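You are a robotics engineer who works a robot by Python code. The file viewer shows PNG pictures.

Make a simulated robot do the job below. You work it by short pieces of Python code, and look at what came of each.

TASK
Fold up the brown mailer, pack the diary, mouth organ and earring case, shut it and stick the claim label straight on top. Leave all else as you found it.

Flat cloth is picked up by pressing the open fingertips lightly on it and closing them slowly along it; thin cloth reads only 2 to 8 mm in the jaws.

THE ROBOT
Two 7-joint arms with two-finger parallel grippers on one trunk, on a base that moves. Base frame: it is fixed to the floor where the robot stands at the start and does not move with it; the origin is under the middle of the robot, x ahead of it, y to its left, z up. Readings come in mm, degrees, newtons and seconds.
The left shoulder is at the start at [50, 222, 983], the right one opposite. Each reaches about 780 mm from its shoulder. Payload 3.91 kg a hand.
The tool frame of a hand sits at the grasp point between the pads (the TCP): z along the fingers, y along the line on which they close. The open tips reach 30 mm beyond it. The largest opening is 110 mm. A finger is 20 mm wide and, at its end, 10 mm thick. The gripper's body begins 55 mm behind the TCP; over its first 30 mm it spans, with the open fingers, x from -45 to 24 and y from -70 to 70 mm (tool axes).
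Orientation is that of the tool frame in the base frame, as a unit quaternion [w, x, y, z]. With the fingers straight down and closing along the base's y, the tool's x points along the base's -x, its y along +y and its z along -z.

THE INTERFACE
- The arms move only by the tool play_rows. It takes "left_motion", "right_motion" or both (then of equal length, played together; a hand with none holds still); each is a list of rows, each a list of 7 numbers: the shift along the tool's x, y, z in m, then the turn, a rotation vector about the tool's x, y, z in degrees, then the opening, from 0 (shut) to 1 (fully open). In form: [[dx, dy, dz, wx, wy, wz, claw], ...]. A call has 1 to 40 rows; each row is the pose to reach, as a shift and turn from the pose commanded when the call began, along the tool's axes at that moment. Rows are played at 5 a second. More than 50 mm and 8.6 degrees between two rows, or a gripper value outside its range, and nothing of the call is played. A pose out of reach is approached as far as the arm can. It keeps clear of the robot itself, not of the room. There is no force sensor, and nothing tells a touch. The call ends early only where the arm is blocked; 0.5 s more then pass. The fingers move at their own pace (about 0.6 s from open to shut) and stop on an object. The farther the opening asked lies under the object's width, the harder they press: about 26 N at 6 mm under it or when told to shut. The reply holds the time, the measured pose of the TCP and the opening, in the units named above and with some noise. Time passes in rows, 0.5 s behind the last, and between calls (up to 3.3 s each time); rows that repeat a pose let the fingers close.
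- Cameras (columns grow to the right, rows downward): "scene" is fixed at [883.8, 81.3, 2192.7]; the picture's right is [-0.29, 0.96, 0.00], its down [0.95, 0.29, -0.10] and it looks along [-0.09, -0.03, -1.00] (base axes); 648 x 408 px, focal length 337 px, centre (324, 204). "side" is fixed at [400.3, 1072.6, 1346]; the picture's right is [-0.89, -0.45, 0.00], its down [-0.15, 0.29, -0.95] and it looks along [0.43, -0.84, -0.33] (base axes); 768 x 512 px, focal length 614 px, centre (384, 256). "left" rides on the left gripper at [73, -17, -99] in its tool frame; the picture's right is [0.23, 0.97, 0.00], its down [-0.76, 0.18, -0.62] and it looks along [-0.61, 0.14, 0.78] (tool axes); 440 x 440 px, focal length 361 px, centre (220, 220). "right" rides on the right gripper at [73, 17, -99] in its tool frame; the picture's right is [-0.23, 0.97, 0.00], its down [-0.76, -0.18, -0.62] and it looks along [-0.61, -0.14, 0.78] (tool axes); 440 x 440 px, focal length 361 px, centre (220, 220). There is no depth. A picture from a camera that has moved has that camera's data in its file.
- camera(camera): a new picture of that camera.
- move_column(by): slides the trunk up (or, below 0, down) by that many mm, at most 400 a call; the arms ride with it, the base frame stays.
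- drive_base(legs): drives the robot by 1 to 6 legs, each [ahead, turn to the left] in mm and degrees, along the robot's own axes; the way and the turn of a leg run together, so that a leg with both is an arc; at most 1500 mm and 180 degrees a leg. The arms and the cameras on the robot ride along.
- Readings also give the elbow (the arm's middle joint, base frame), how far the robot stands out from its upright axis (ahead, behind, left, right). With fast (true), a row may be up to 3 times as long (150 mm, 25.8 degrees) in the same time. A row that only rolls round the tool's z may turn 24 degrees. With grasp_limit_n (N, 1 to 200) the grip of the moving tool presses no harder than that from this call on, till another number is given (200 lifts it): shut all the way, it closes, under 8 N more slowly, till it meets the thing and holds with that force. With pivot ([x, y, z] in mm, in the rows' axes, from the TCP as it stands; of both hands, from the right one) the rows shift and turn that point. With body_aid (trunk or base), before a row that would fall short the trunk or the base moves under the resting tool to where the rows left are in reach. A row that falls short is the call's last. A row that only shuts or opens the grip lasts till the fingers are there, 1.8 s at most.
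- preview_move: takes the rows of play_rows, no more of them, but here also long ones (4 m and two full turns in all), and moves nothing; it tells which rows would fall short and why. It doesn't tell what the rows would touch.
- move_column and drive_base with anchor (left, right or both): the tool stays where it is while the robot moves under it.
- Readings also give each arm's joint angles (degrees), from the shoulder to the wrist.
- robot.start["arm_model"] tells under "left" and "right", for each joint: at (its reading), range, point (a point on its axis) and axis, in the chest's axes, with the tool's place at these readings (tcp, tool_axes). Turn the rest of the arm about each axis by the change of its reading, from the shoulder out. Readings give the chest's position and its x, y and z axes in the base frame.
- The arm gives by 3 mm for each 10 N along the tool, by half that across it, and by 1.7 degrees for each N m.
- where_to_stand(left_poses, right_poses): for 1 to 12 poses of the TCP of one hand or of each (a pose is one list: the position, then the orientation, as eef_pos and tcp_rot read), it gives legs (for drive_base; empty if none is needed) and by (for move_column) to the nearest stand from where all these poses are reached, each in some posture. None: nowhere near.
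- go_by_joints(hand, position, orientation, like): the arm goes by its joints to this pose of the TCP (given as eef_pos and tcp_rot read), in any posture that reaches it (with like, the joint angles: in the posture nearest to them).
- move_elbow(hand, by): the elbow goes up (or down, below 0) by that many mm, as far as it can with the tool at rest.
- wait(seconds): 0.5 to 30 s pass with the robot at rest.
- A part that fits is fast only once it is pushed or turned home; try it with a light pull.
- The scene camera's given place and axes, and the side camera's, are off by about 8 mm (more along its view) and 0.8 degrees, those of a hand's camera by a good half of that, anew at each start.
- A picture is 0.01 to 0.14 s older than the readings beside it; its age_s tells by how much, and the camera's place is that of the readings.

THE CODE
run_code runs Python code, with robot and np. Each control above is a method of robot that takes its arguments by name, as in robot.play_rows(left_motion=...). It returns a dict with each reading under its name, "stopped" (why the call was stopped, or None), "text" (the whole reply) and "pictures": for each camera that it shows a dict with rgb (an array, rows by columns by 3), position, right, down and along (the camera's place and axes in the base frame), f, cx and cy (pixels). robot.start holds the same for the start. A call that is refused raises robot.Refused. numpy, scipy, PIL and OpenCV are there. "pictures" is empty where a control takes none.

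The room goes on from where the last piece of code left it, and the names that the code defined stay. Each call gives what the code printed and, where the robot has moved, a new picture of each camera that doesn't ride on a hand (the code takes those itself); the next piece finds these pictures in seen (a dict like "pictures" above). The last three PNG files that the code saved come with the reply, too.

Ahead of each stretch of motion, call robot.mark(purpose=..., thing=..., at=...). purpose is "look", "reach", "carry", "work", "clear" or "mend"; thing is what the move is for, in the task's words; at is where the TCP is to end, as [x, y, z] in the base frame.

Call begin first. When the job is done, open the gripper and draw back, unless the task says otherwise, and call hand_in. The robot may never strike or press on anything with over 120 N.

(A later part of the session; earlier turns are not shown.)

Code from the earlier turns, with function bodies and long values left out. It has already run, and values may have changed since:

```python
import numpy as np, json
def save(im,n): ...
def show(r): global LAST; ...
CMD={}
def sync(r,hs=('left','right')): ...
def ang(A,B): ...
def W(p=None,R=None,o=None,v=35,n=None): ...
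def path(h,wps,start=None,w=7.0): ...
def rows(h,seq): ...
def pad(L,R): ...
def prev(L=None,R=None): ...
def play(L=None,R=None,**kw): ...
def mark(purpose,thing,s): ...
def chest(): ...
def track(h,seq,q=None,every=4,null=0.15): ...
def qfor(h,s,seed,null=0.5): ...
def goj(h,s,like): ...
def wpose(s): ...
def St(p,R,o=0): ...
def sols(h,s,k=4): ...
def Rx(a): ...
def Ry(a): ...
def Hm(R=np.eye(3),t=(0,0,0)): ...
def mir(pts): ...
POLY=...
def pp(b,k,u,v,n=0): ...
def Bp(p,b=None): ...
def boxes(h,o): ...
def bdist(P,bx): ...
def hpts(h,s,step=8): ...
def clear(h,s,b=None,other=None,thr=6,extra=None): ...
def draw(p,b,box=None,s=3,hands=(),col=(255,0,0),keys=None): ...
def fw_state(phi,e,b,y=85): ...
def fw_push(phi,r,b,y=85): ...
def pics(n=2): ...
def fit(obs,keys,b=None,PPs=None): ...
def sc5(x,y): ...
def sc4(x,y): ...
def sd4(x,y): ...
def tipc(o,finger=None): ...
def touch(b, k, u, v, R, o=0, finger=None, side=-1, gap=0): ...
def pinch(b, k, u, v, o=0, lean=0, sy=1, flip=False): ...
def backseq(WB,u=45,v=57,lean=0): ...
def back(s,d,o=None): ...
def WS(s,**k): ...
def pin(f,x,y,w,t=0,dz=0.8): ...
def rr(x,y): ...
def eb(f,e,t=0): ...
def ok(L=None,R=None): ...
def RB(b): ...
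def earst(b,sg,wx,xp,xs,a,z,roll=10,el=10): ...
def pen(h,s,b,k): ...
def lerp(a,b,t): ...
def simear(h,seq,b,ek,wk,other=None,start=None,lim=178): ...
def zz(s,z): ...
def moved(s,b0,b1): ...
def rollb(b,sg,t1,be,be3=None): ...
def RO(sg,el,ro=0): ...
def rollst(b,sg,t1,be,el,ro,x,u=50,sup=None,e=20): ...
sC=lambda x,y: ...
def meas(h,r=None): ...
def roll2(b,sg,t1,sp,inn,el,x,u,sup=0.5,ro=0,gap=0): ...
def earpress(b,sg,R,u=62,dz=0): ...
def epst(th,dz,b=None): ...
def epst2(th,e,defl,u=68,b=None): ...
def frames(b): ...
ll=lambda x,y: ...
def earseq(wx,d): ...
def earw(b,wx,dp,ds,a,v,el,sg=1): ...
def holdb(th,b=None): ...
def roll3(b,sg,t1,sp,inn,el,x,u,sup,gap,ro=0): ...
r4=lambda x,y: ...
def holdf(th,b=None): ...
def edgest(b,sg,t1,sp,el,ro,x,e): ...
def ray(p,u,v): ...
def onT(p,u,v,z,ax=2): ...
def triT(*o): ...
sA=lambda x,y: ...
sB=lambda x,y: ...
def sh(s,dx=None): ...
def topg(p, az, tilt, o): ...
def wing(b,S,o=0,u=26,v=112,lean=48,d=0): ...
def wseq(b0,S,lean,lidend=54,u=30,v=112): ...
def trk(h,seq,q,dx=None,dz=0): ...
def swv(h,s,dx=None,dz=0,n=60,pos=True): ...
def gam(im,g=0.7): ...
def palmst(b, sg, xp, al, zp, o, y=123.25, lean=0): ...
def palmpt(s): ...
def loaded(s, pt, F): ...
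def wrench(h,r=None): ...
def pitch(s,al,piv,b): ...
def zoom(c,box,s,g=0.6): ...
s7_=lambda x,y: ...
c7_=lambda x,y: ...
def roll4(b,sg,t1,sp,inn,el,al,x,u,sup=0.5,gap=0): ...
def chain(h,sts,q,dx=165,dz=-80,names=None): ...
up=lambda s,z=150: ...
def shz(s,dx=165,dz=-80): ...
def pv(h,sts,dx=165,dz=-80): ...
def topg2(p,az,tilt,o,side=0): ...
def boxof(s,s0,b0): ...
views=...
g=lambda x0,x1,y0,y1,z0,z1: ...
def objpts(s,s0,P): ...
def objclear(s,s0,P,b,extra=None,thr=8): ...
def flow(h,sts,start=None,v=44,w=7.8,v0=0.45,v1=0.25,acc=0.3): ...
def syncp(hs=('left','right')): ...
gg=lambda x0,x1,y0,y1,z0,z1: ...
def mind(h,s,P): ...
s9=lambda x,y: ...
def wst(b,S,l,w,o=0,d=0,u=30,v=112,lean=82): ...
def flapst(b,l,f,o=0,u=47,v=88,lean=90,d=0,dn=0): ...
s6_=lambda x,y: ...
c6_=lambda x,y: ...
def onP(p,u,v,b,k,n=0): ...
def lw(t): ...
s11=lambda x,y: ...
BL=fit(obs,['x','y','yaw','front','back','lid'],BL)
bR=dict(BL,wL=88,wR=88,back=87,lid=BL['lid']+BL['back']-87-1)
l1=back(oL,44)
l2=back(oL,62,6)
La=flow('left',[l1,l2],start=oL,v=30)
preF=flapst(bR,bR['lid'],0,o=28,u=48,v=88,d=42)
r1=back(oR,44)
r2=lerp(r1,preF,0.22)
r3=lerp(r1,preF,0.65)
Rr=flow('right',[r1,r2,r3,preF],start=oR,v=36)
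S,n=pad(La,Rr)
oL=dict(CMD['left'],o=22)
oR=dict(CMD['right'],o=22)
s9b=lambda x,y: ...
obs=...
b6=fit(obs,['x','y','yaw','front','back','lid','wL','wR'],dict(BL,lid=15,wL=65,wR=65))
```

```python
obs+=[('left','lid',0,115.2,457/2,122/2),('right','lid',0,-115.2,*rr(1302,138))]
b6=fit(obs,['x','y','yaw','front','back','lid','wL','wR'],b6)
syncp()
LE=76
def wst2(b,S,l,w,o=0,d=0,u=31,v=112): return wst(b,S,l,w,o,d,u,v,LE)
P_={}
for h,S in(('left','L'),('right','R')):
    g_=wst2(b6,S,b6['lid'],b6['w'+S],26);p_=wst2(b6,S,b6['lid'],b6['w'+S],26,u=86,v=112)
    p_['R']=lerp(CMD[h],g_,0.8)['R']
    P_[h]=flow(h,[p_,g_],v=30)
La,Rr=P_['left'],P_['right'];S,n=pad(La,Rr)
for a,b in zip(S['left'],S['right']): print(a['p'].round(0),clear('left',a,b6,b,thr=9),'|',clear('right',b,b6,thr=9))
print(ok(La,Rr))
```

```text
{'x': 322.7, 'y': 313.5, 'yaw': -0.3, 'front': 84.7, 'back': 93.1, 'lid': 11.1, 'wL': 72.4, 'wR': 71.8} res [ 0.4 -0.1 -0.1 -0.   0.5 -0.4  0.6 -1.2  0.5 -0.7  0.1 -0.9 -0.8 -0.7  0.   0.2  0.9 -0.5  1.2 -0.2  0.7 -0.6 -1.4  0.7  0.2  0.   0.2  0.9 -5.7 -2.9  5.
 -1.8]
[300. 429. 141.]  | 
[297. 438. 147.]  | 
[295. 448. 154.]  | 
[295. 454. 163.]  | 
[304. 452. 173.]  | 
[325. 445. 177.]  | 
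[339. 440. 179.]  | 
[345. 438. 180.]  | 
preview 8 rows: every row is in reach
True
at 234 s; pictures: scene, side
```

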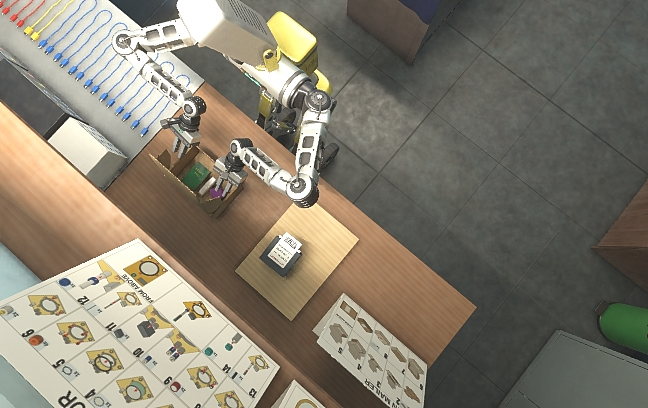

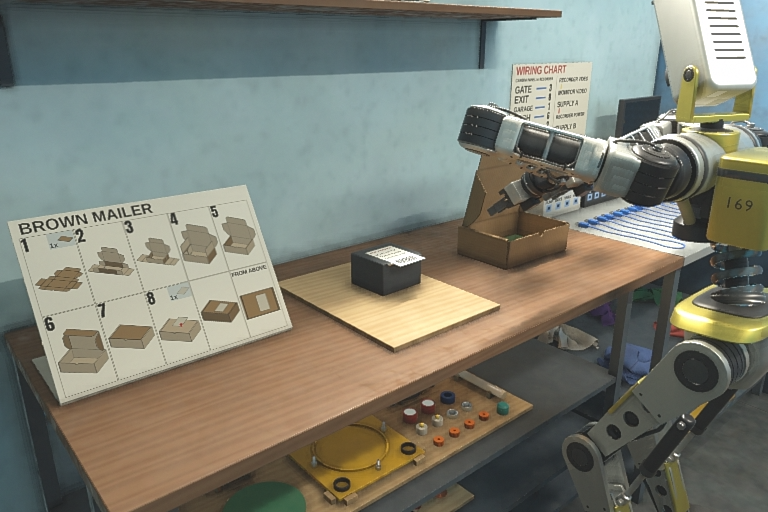

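```python
b6=fit(obs[:-2],['lid','wL','wR'],dict(b6,x=321,y=313.3,yaw=-0.5,back=90.3))
for h,S in(('left','L'),('right','R')):
    g_=wst2(b6,S,b6['lid'],b6['w'+S],26);p_=wst2(b6,S,b6['lid'],b6['w'+S],26,u=84,v=112)
    p_['R']=lerp(CMD[h],g_,0.8)['R']
    P_[h]=flow(h,[p_,g_],v=30)
La,Rr=P_['left'],P_['right']
if ok(La,Rr):
    mark('mend','wings of the mailer lid',La[-1]);LAST=play(La,Rr)
    PP=pics(2);views(b6,sd=(400,70,720,310))
```

```text
{'lid': 14.6, 'wL': 72.4, 'wR': 71.8} res [ 0.9 -0.1  0.3  0.1  1.  -0.3  0.9 -1.   0.9 -0.6  0.7 -0.8 -0.2 -0.5 -0.   0.4  0.6 -0.2  0.7 -0.   1.2 -1.  -0.6 -0.8  0.8  1.2  0.3  0.4]
preview 8 rows: every row is in reach
TEXT ["left joints allow a turn about the tool's z of: [220.0, -120.0]", "right joints allow a turn about the tool's z of: [120.0, -220.0]"]
left tipT [346.9 439.2 180.7] z [0.47, -0.08, -0.88] x [0.83, -0.29, 0.47] open 26.2 q [118, 37, -113, 106, -96, 64, 52]
right tipT [346.2 188.1 179.8] z [0.47, 0.07, -0.88] x [0.83, 0.3, 0.47] open 25.1 q [103, 39, -94, 106, -103, 76, 50]
t 236.3 stopped None chest [-178.6  313.   311. ] [345.3, -286.8, -22.6] [-369.0, 113.0] [546.0, 293.0, 455.0, 456.0]
 err left [0.6 1.6 1. ] 0.5
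 err right [ 1.9 -0.1  0. ] 0.2
at 236 s; pictures: scene, side, a.png, b.png
```

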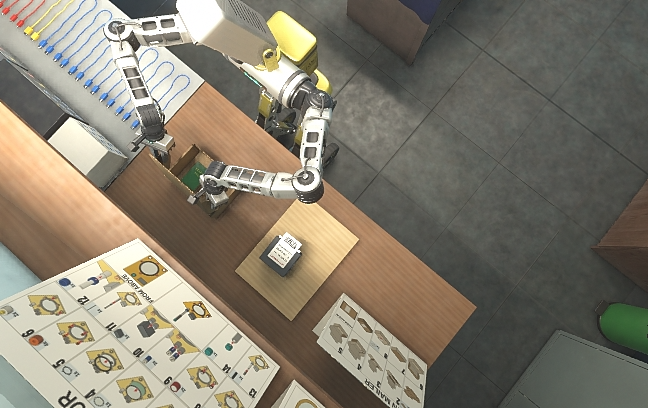

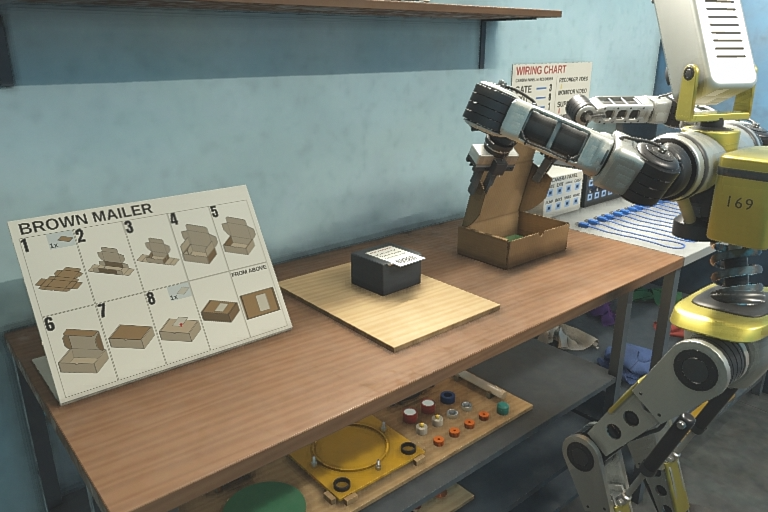

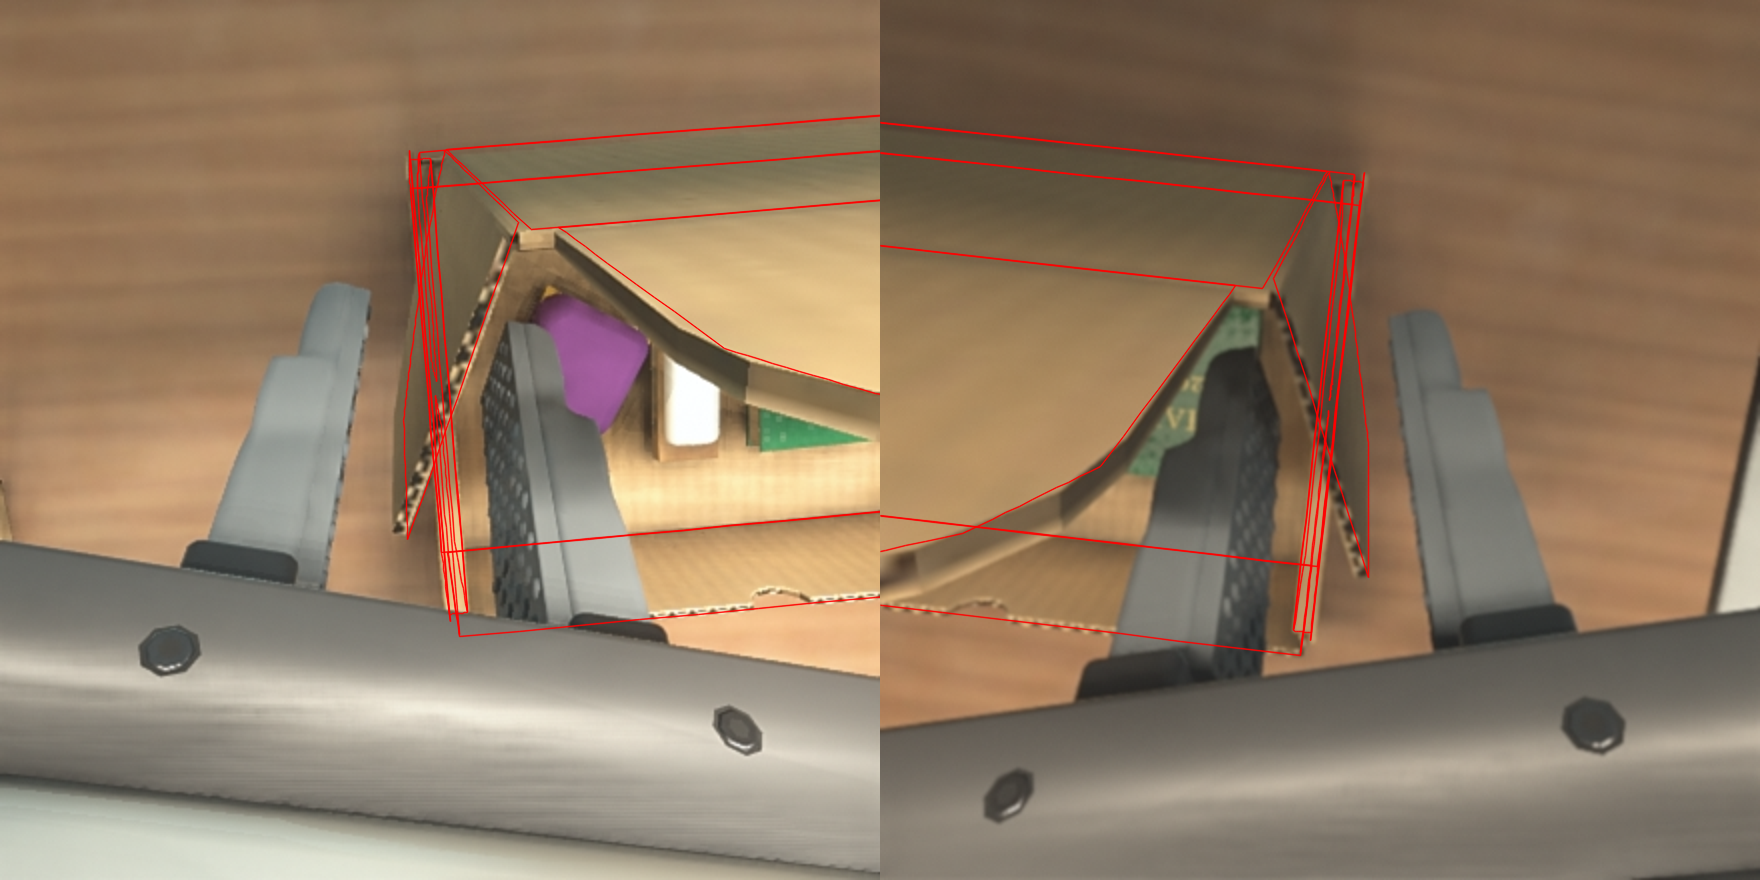

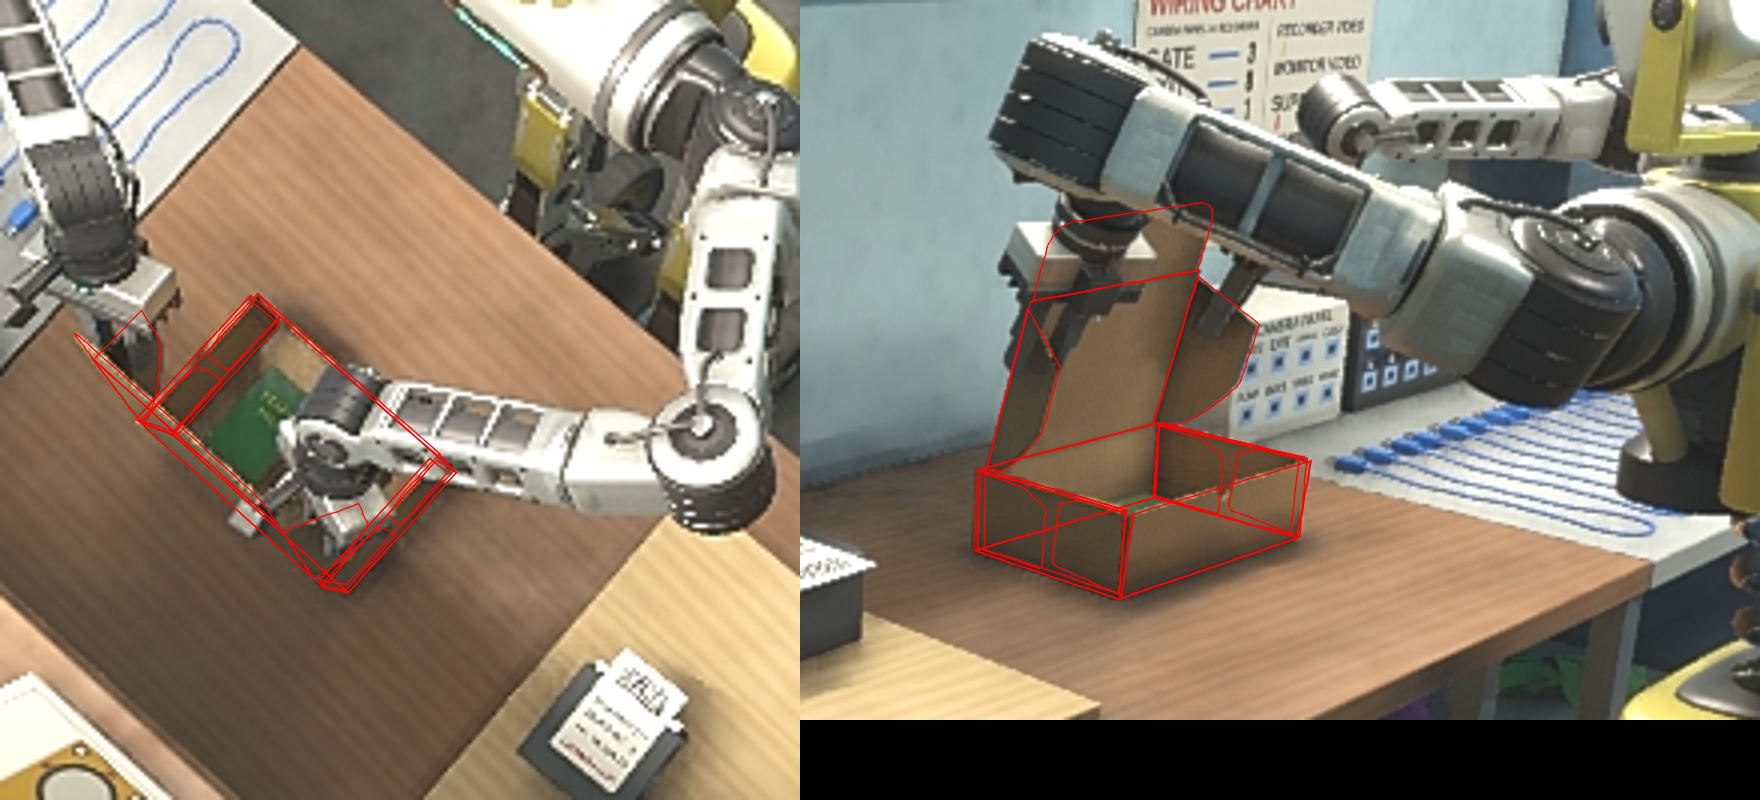

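```python
l0=b6['lid'];b7=dict(b6,x=320.3)
def wpair(l,w): return wst2(b6,'L',l,w),wst2(b6,'R',l,w)
ks=[(l0,76),(l0,82),(l0+1,88.5),(l0+4.5,93),(l0+11,94),(l0+18,94),(l0+23,94),(l0+25,94)]
La=[wpair(*k)[0] for k in ks];Rr=[wpair(*k)[1] for k in ks]
if ok(La,Rr):
    mark('work','wings and lid of the mailer',La[-1])
    LAST=play([dict(CMD['left'],o=0)],[dict(CMD['right'],o=0)])
    if max(LAST['left_opening'],LAST['right_opening'])<4 and min(LAST['left_opening'],LAST['right_opening'])>1.2:
        LAST=play(La,Rr)
    BL=dict(b6,lid=l0+25,wL=94,wR=94)
    PP=pics(3);views(BL,sd=(400,70,720,310));save(zoom('side',(445,140,585,280),8,0.55),'c.png')
```

```text
preview 8 rows: every row is in reach
TEXT ["left joints allow a turn about the tool's z of: [220.0, -120.0]", "right joints allow a turn about the tool's z of: [120.0, -220.0]"]
left tipT [347.2 437.3 180.1] z [0.47, -0.08, -0.88] x [0.83, -0.3, 0.47] open 2.1 q [118, 37, -113, 106, -95, 64, 52]
right tipT [346.  190.1 178.9] z [0.47, 0.07, -0.88] x [0.83, 0.3, 0.47] open 2.2 q [103, 39, -94, 106, -103, 76, 50]
t 236.8 stopped None chest [-178.6  312.9  311. ] [345.3, -286.8, -22.6] [-369.0, 113.0] [546.0, 293.0, 454.0, 456.0]
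 err left [ 0.8 -0.3  0.4] 0.3
 err right [ 1.7  1.9 -0.9] 0.3
TEXT ["left joints allow a turn about the tool's z of: [310.0, -100.0]", "right joints allow a turn about the tool's z of: [100.0, -310.0]"]
left tipT [308.  427.3 146. ] z [0.81, 0.01, -0.59] x [0.59, 0.06, 0.81] open 2.1 q [114, 32, -123, 130, -142, 75, 116]
right tipT [306.8 200.4 145.6] z [0.81, -0.02, -0.59] x [0.59, -0.07, 0.81] open 2.2 q [97, 38, -105, 130, -146, 85, 104]
t 238.9 stopped None chest [-178.7  313.8  309.7] [345.3, -286.8, -22.6] [-369.0, 113.0] [493.0, 293.0, 437.0, 455.0]
 err left [-0.   0.8  0.8] 0.2
 err right [0.7 0.  0.4] 0.3
at 239 s; pictures: scene, side, a.png, b.png, c.png
```

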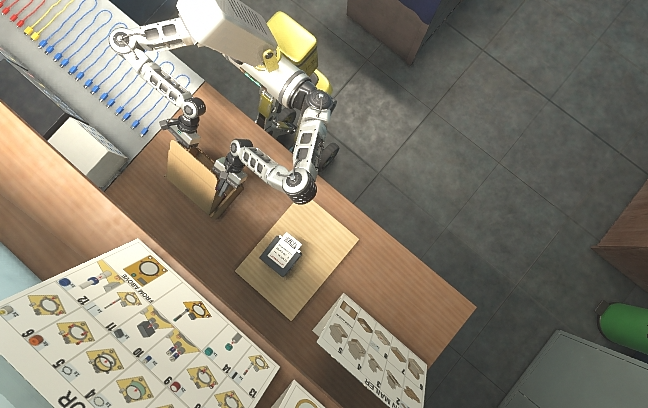

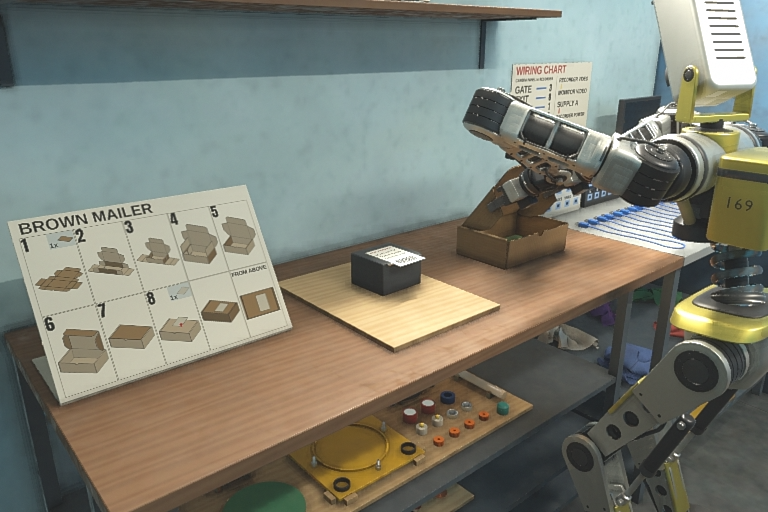

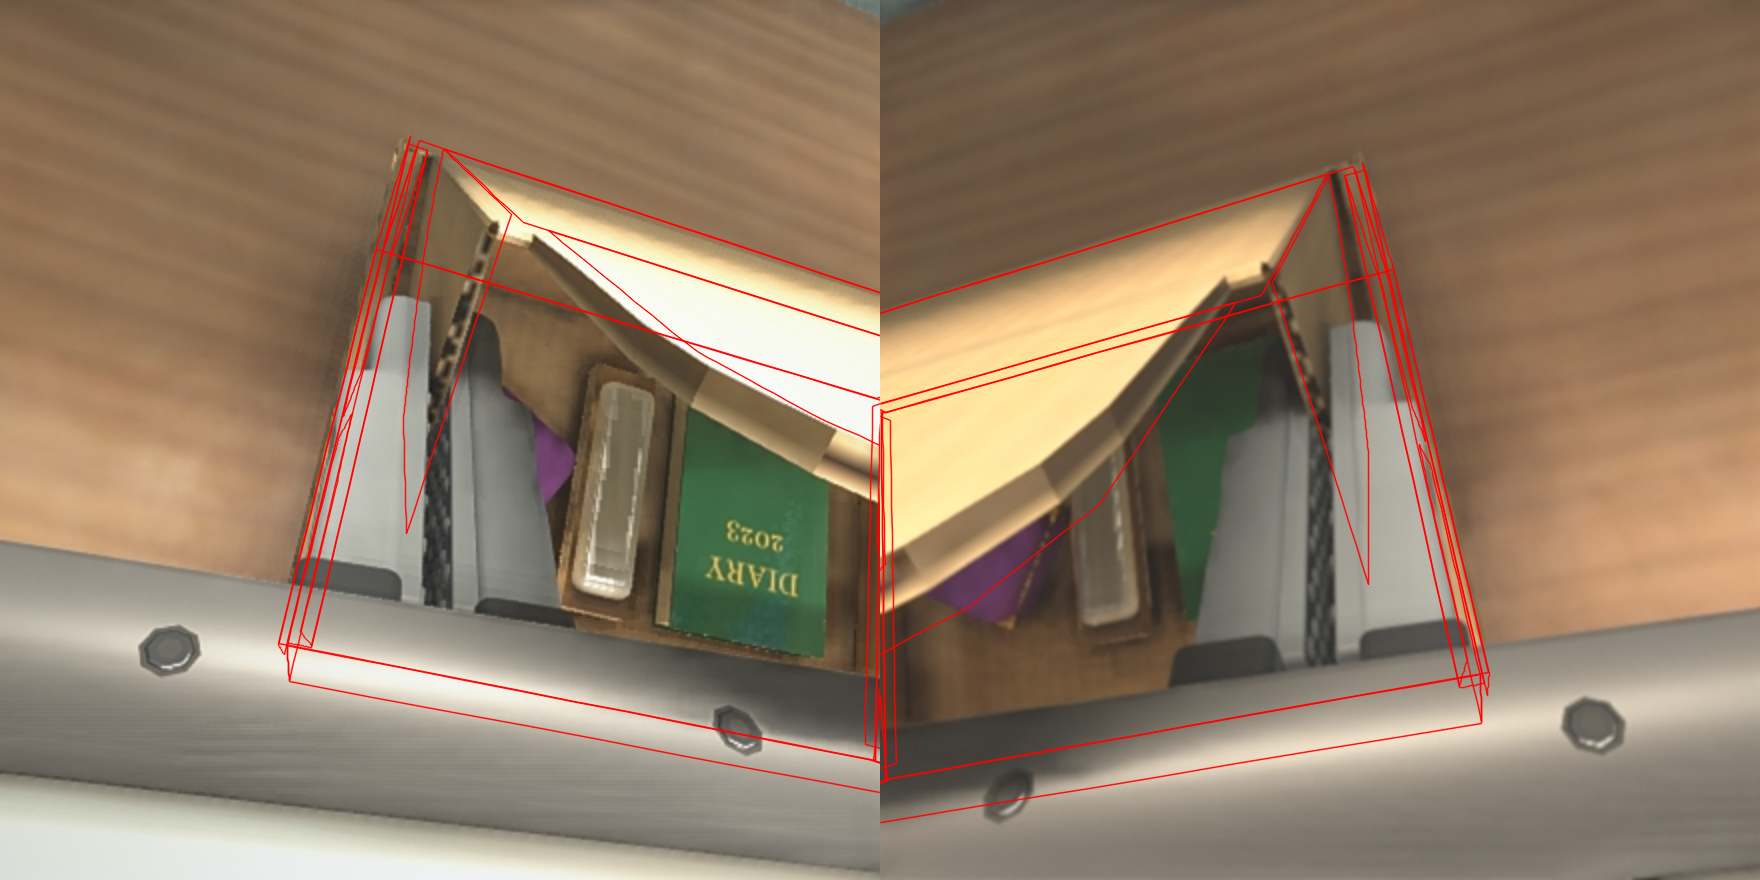

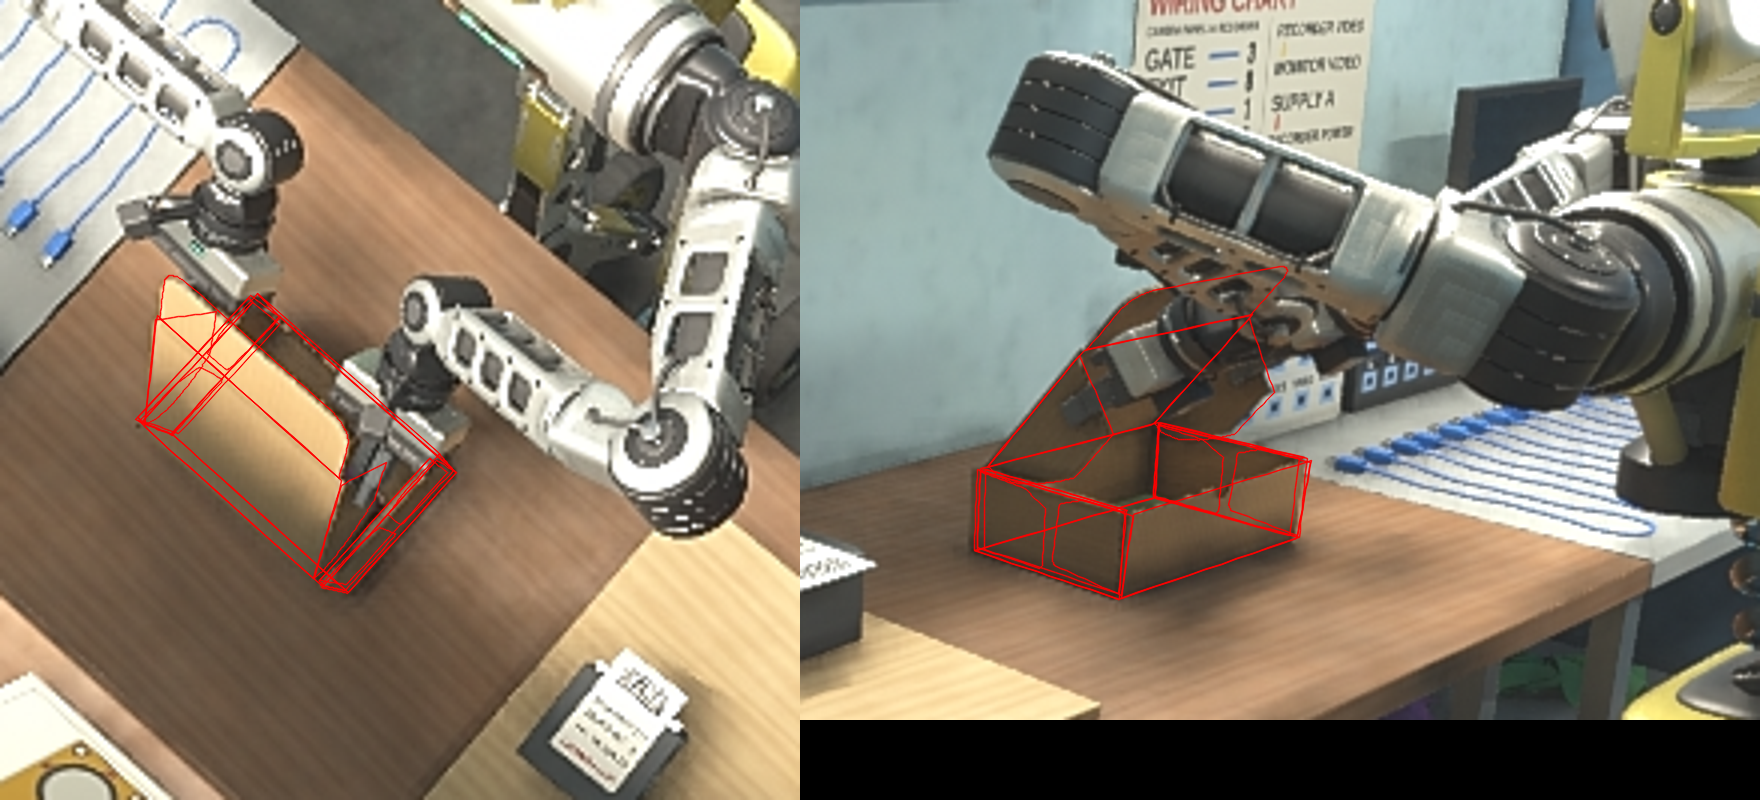

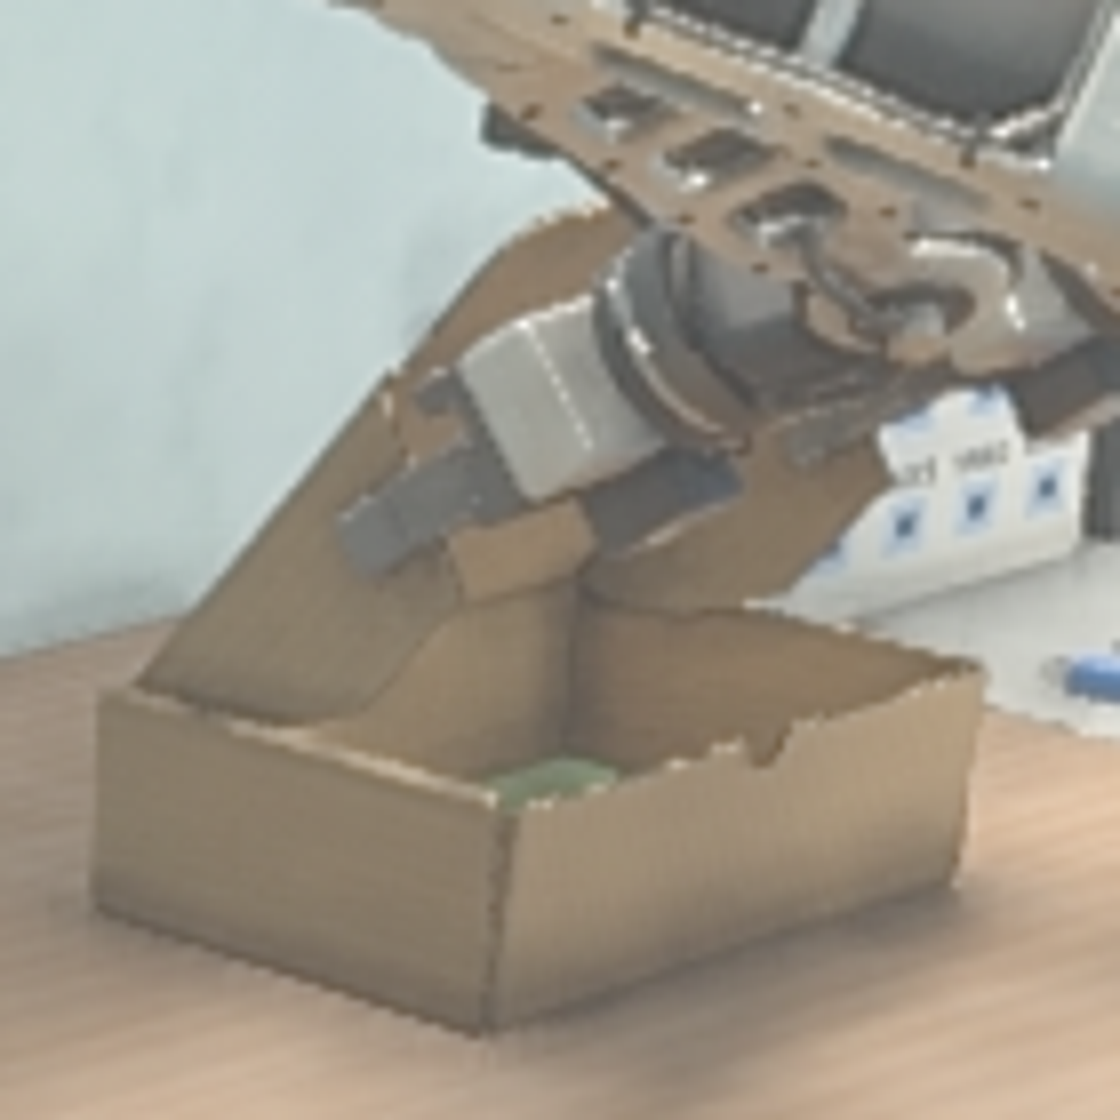

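```python
s8_=lambda x,y:(445+x/8,140+y/8)
obs=[('side','outL',0,-82.5,*s8_(92,905)),('side','outL',0,82.5,*s8_(487,1036)),('side','outL',75,-82.5,*s8_(100,695)),('side','outL',75,82.5,*s8_(497,815)),
('side','front',75,-123.5,*s8_(517,815)),('side','front',75,123.5,*s8_(985,675)),('side','front',0,123.5,*s8_(955,880)),('side','lid',159,114.5,*s8_(392,372)),
('left','lid',159,114.5,500/2,240/2),('right','lid',159,-114.5,*rr(1262,285)),('left','outL',75,-82.5,403/2,143/2),('right','outR',75,82.5,*rr(1362,157))]
BL=fit(obs,['x','y','yaw','back','lid'],dict(BL,front=85))
syncp(['right'])
bR=dict(BL,wR=87)
oR=dict(CMD['right'],o=22)
preF=flapst(bR,bR['lid'],0,o=26,u=48,v=88,d=40)
r1=back(oR,46);r1['p']=r1['p']+[0,-4,0]
r2=lerp(r1,preF,0.22);r2['p']=r1['p']+[-2,-34,14]
r3=lerp(r1,preF,0.65);r3['p']=np.array([preF['p'][0],160,preF['p'][2]-20])
Rr=flow('right',[r1,r2,r3,preF],start=oR,v=36)
print(len(Rr),[(i,x) for i,x in enumerate([clear('right',b,bR,CMD['left'],thr=9) for b in Rr]) if x])
if ok(None,[oR]+Rr):
    mark('clear','right wing of the mailer lid',oR);LAST=play(None,[oR])
    mark('reach','tuck flap of the mailer',preF);LAST=play(None,Rr)
    PP=pics(4);views(bR,sd=(400,70,720,310))
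```

```text
{'x': 322.2, 'y': 314.6, 'yaw': 0.3, 'back': 85.4, 'lid': 46.8} res [ 1.3  0.6  0.9  0.2  1.4 -0.1  1.6 -1.   1.3 -0.6  1.  -1.2  0.1 -1.   0.2  2.3  1.2 -0.9 -0.1  1.   0.6 -1.9 -3.4  0.1]
20 [(0, 'tip+/wR:7')]
preview 21 rows: every row is in reach
TEXT ["right joints allow a turn about the tool's z of: [100.0, -310.0]"]
left tipT [308.2 427.2 146.2] z [0.81, 0.01, -0.59] x [0.59, 0.06, 0.81] open 2.1 q [114, 32, -123, 130, -142, 75, 116]
right tipT [307.7 200.1 145.8] z [0.81, -0.02, -0.59] x [0.59, -0.07, 0.81] open 22.3 q [97, 38, -105, 130, -146, 85, 104]
t 239.5 stopped None chest [-178.9  313.7  309.7] [345.3, -286.8, -22.6] [-369.0, 113.0] [493.0, 293.0, 437.0, 455.0]
 err right [ 0.9 -0.3  0.2] 0.3
TEXT ["right joints allow a turn about the tool's z of: [160.0, -250.0]"]
left tipT [308.  427.4 146.3] z [0.81, 0.01, -0.59] x [0.59, 0.07, 0.81] open 2.1 q [114, 32, -123, 130, -143, 75, 117]
right tipT [274.1 187.3 232.5] z [-0.01, 1.0, 0.0] x [0.67, 0.01, -0.74] open 25.9 q [69, 62, -78, 93, -7, 60, 42]
t 244.0 stopped None chest [-178.9  314.   313. ] [345.3, -286.7, -22.6] [-369.0, 113.0] [512.0, 293.0, 437.0, 540.0]
 err right [2.3 1.  0.3] 0.4
at 244 s; pictures: scene, side, a.png, b.png
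```

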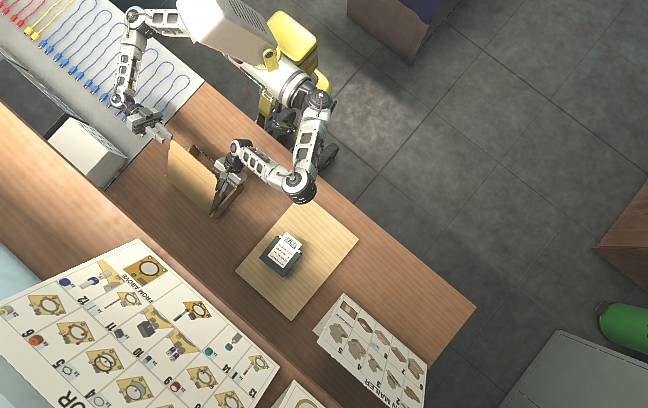

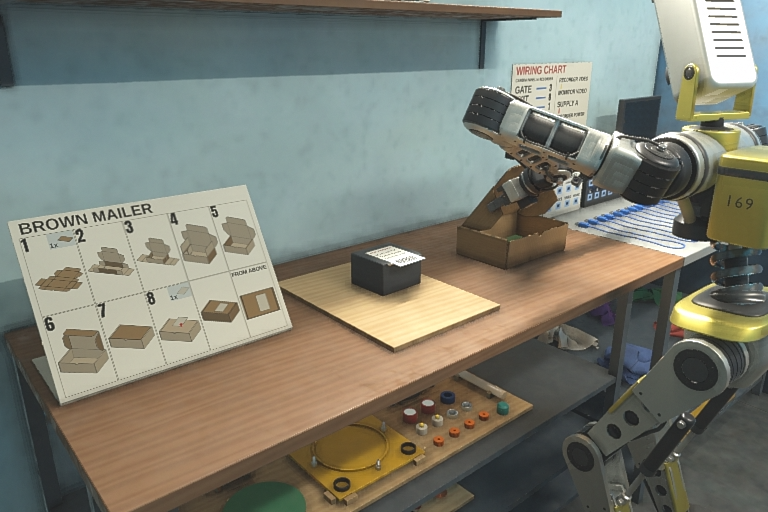

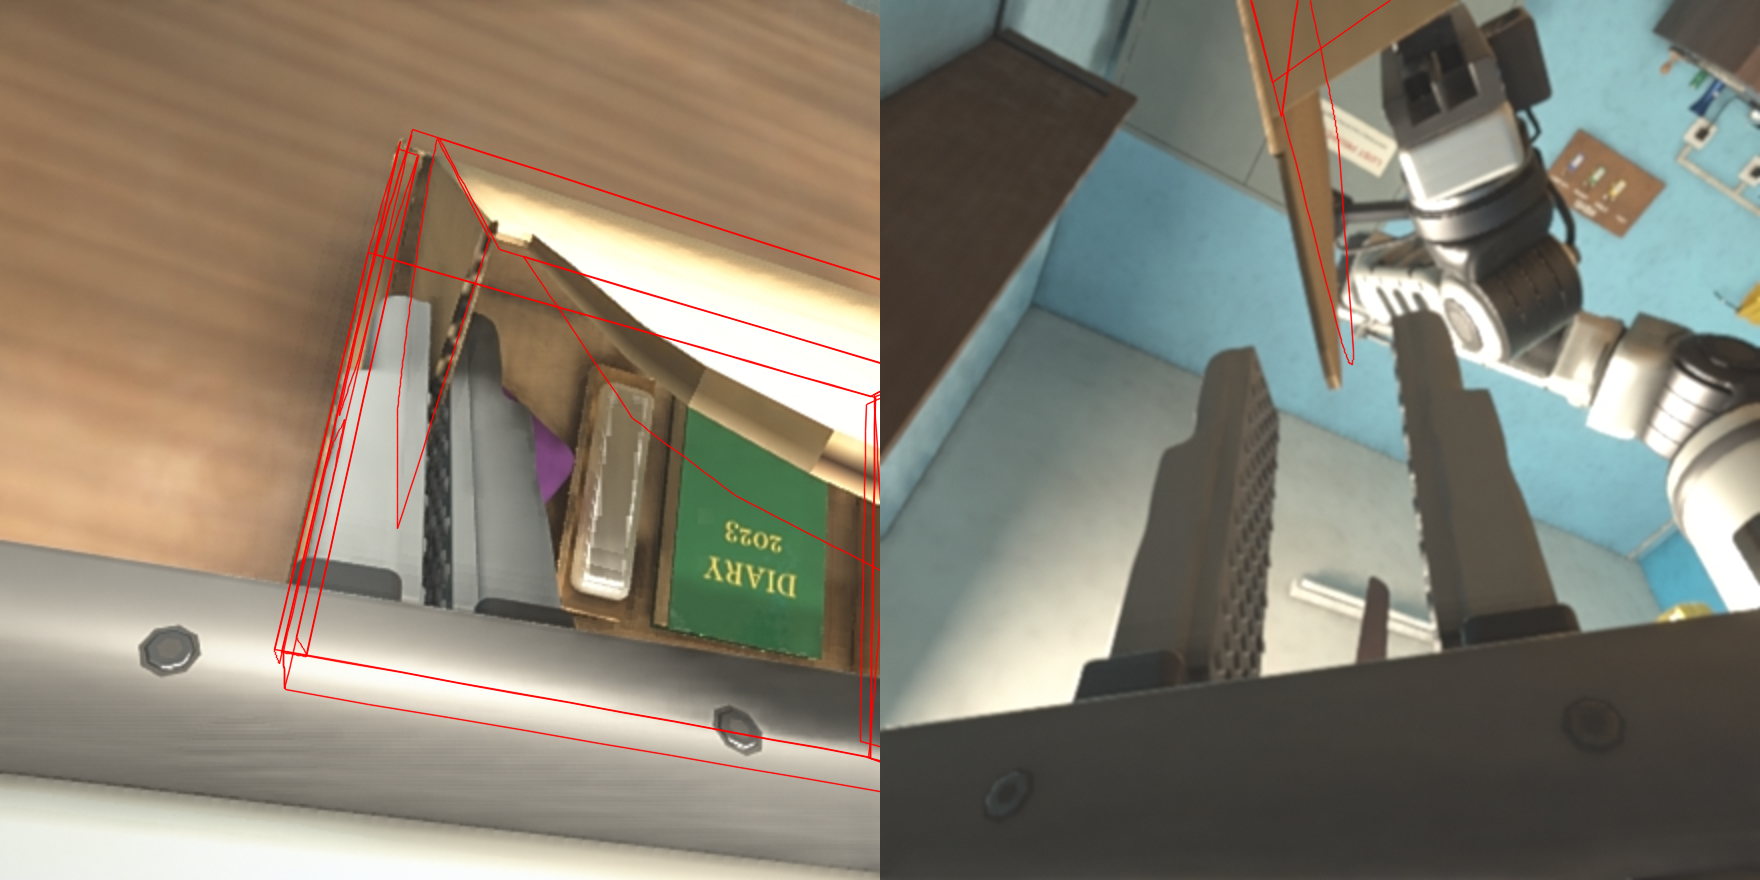

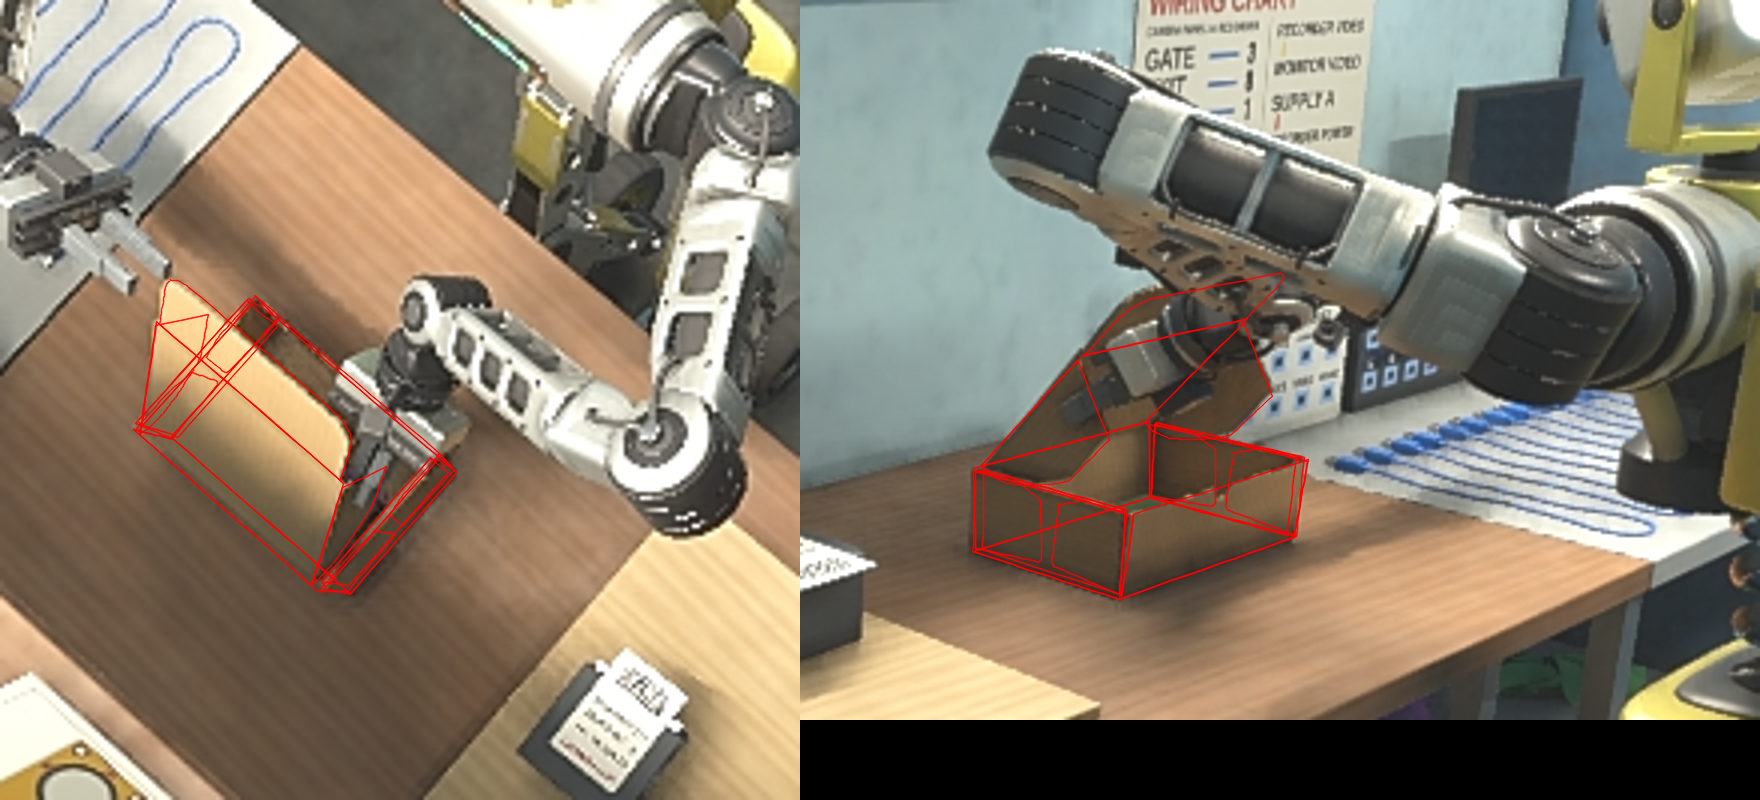

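```python
PP=pics(8)
save(np.hstack([zoom('right',(160,0,320,210),5,0.55),zoom('left',(185,55,325,195),6,0.8)[:1050] if False else np.pad(zoom('left',(185,55,325,195),6,0.8),((0,210),(0,0),(0,0)))]),'a.png')
save(np.hstack([zoom('scene',(155,130,255,230),9,0.7),zoom('side',(450,160,575,272),8,0.55)[:900] if False else np.pad(zoom('side',(450,160,575,272),8,0.55),((0,4),(0,0),(0,0)))]),'b.png')
```

```text
at 244 s; pictures: a.png, b.png
```

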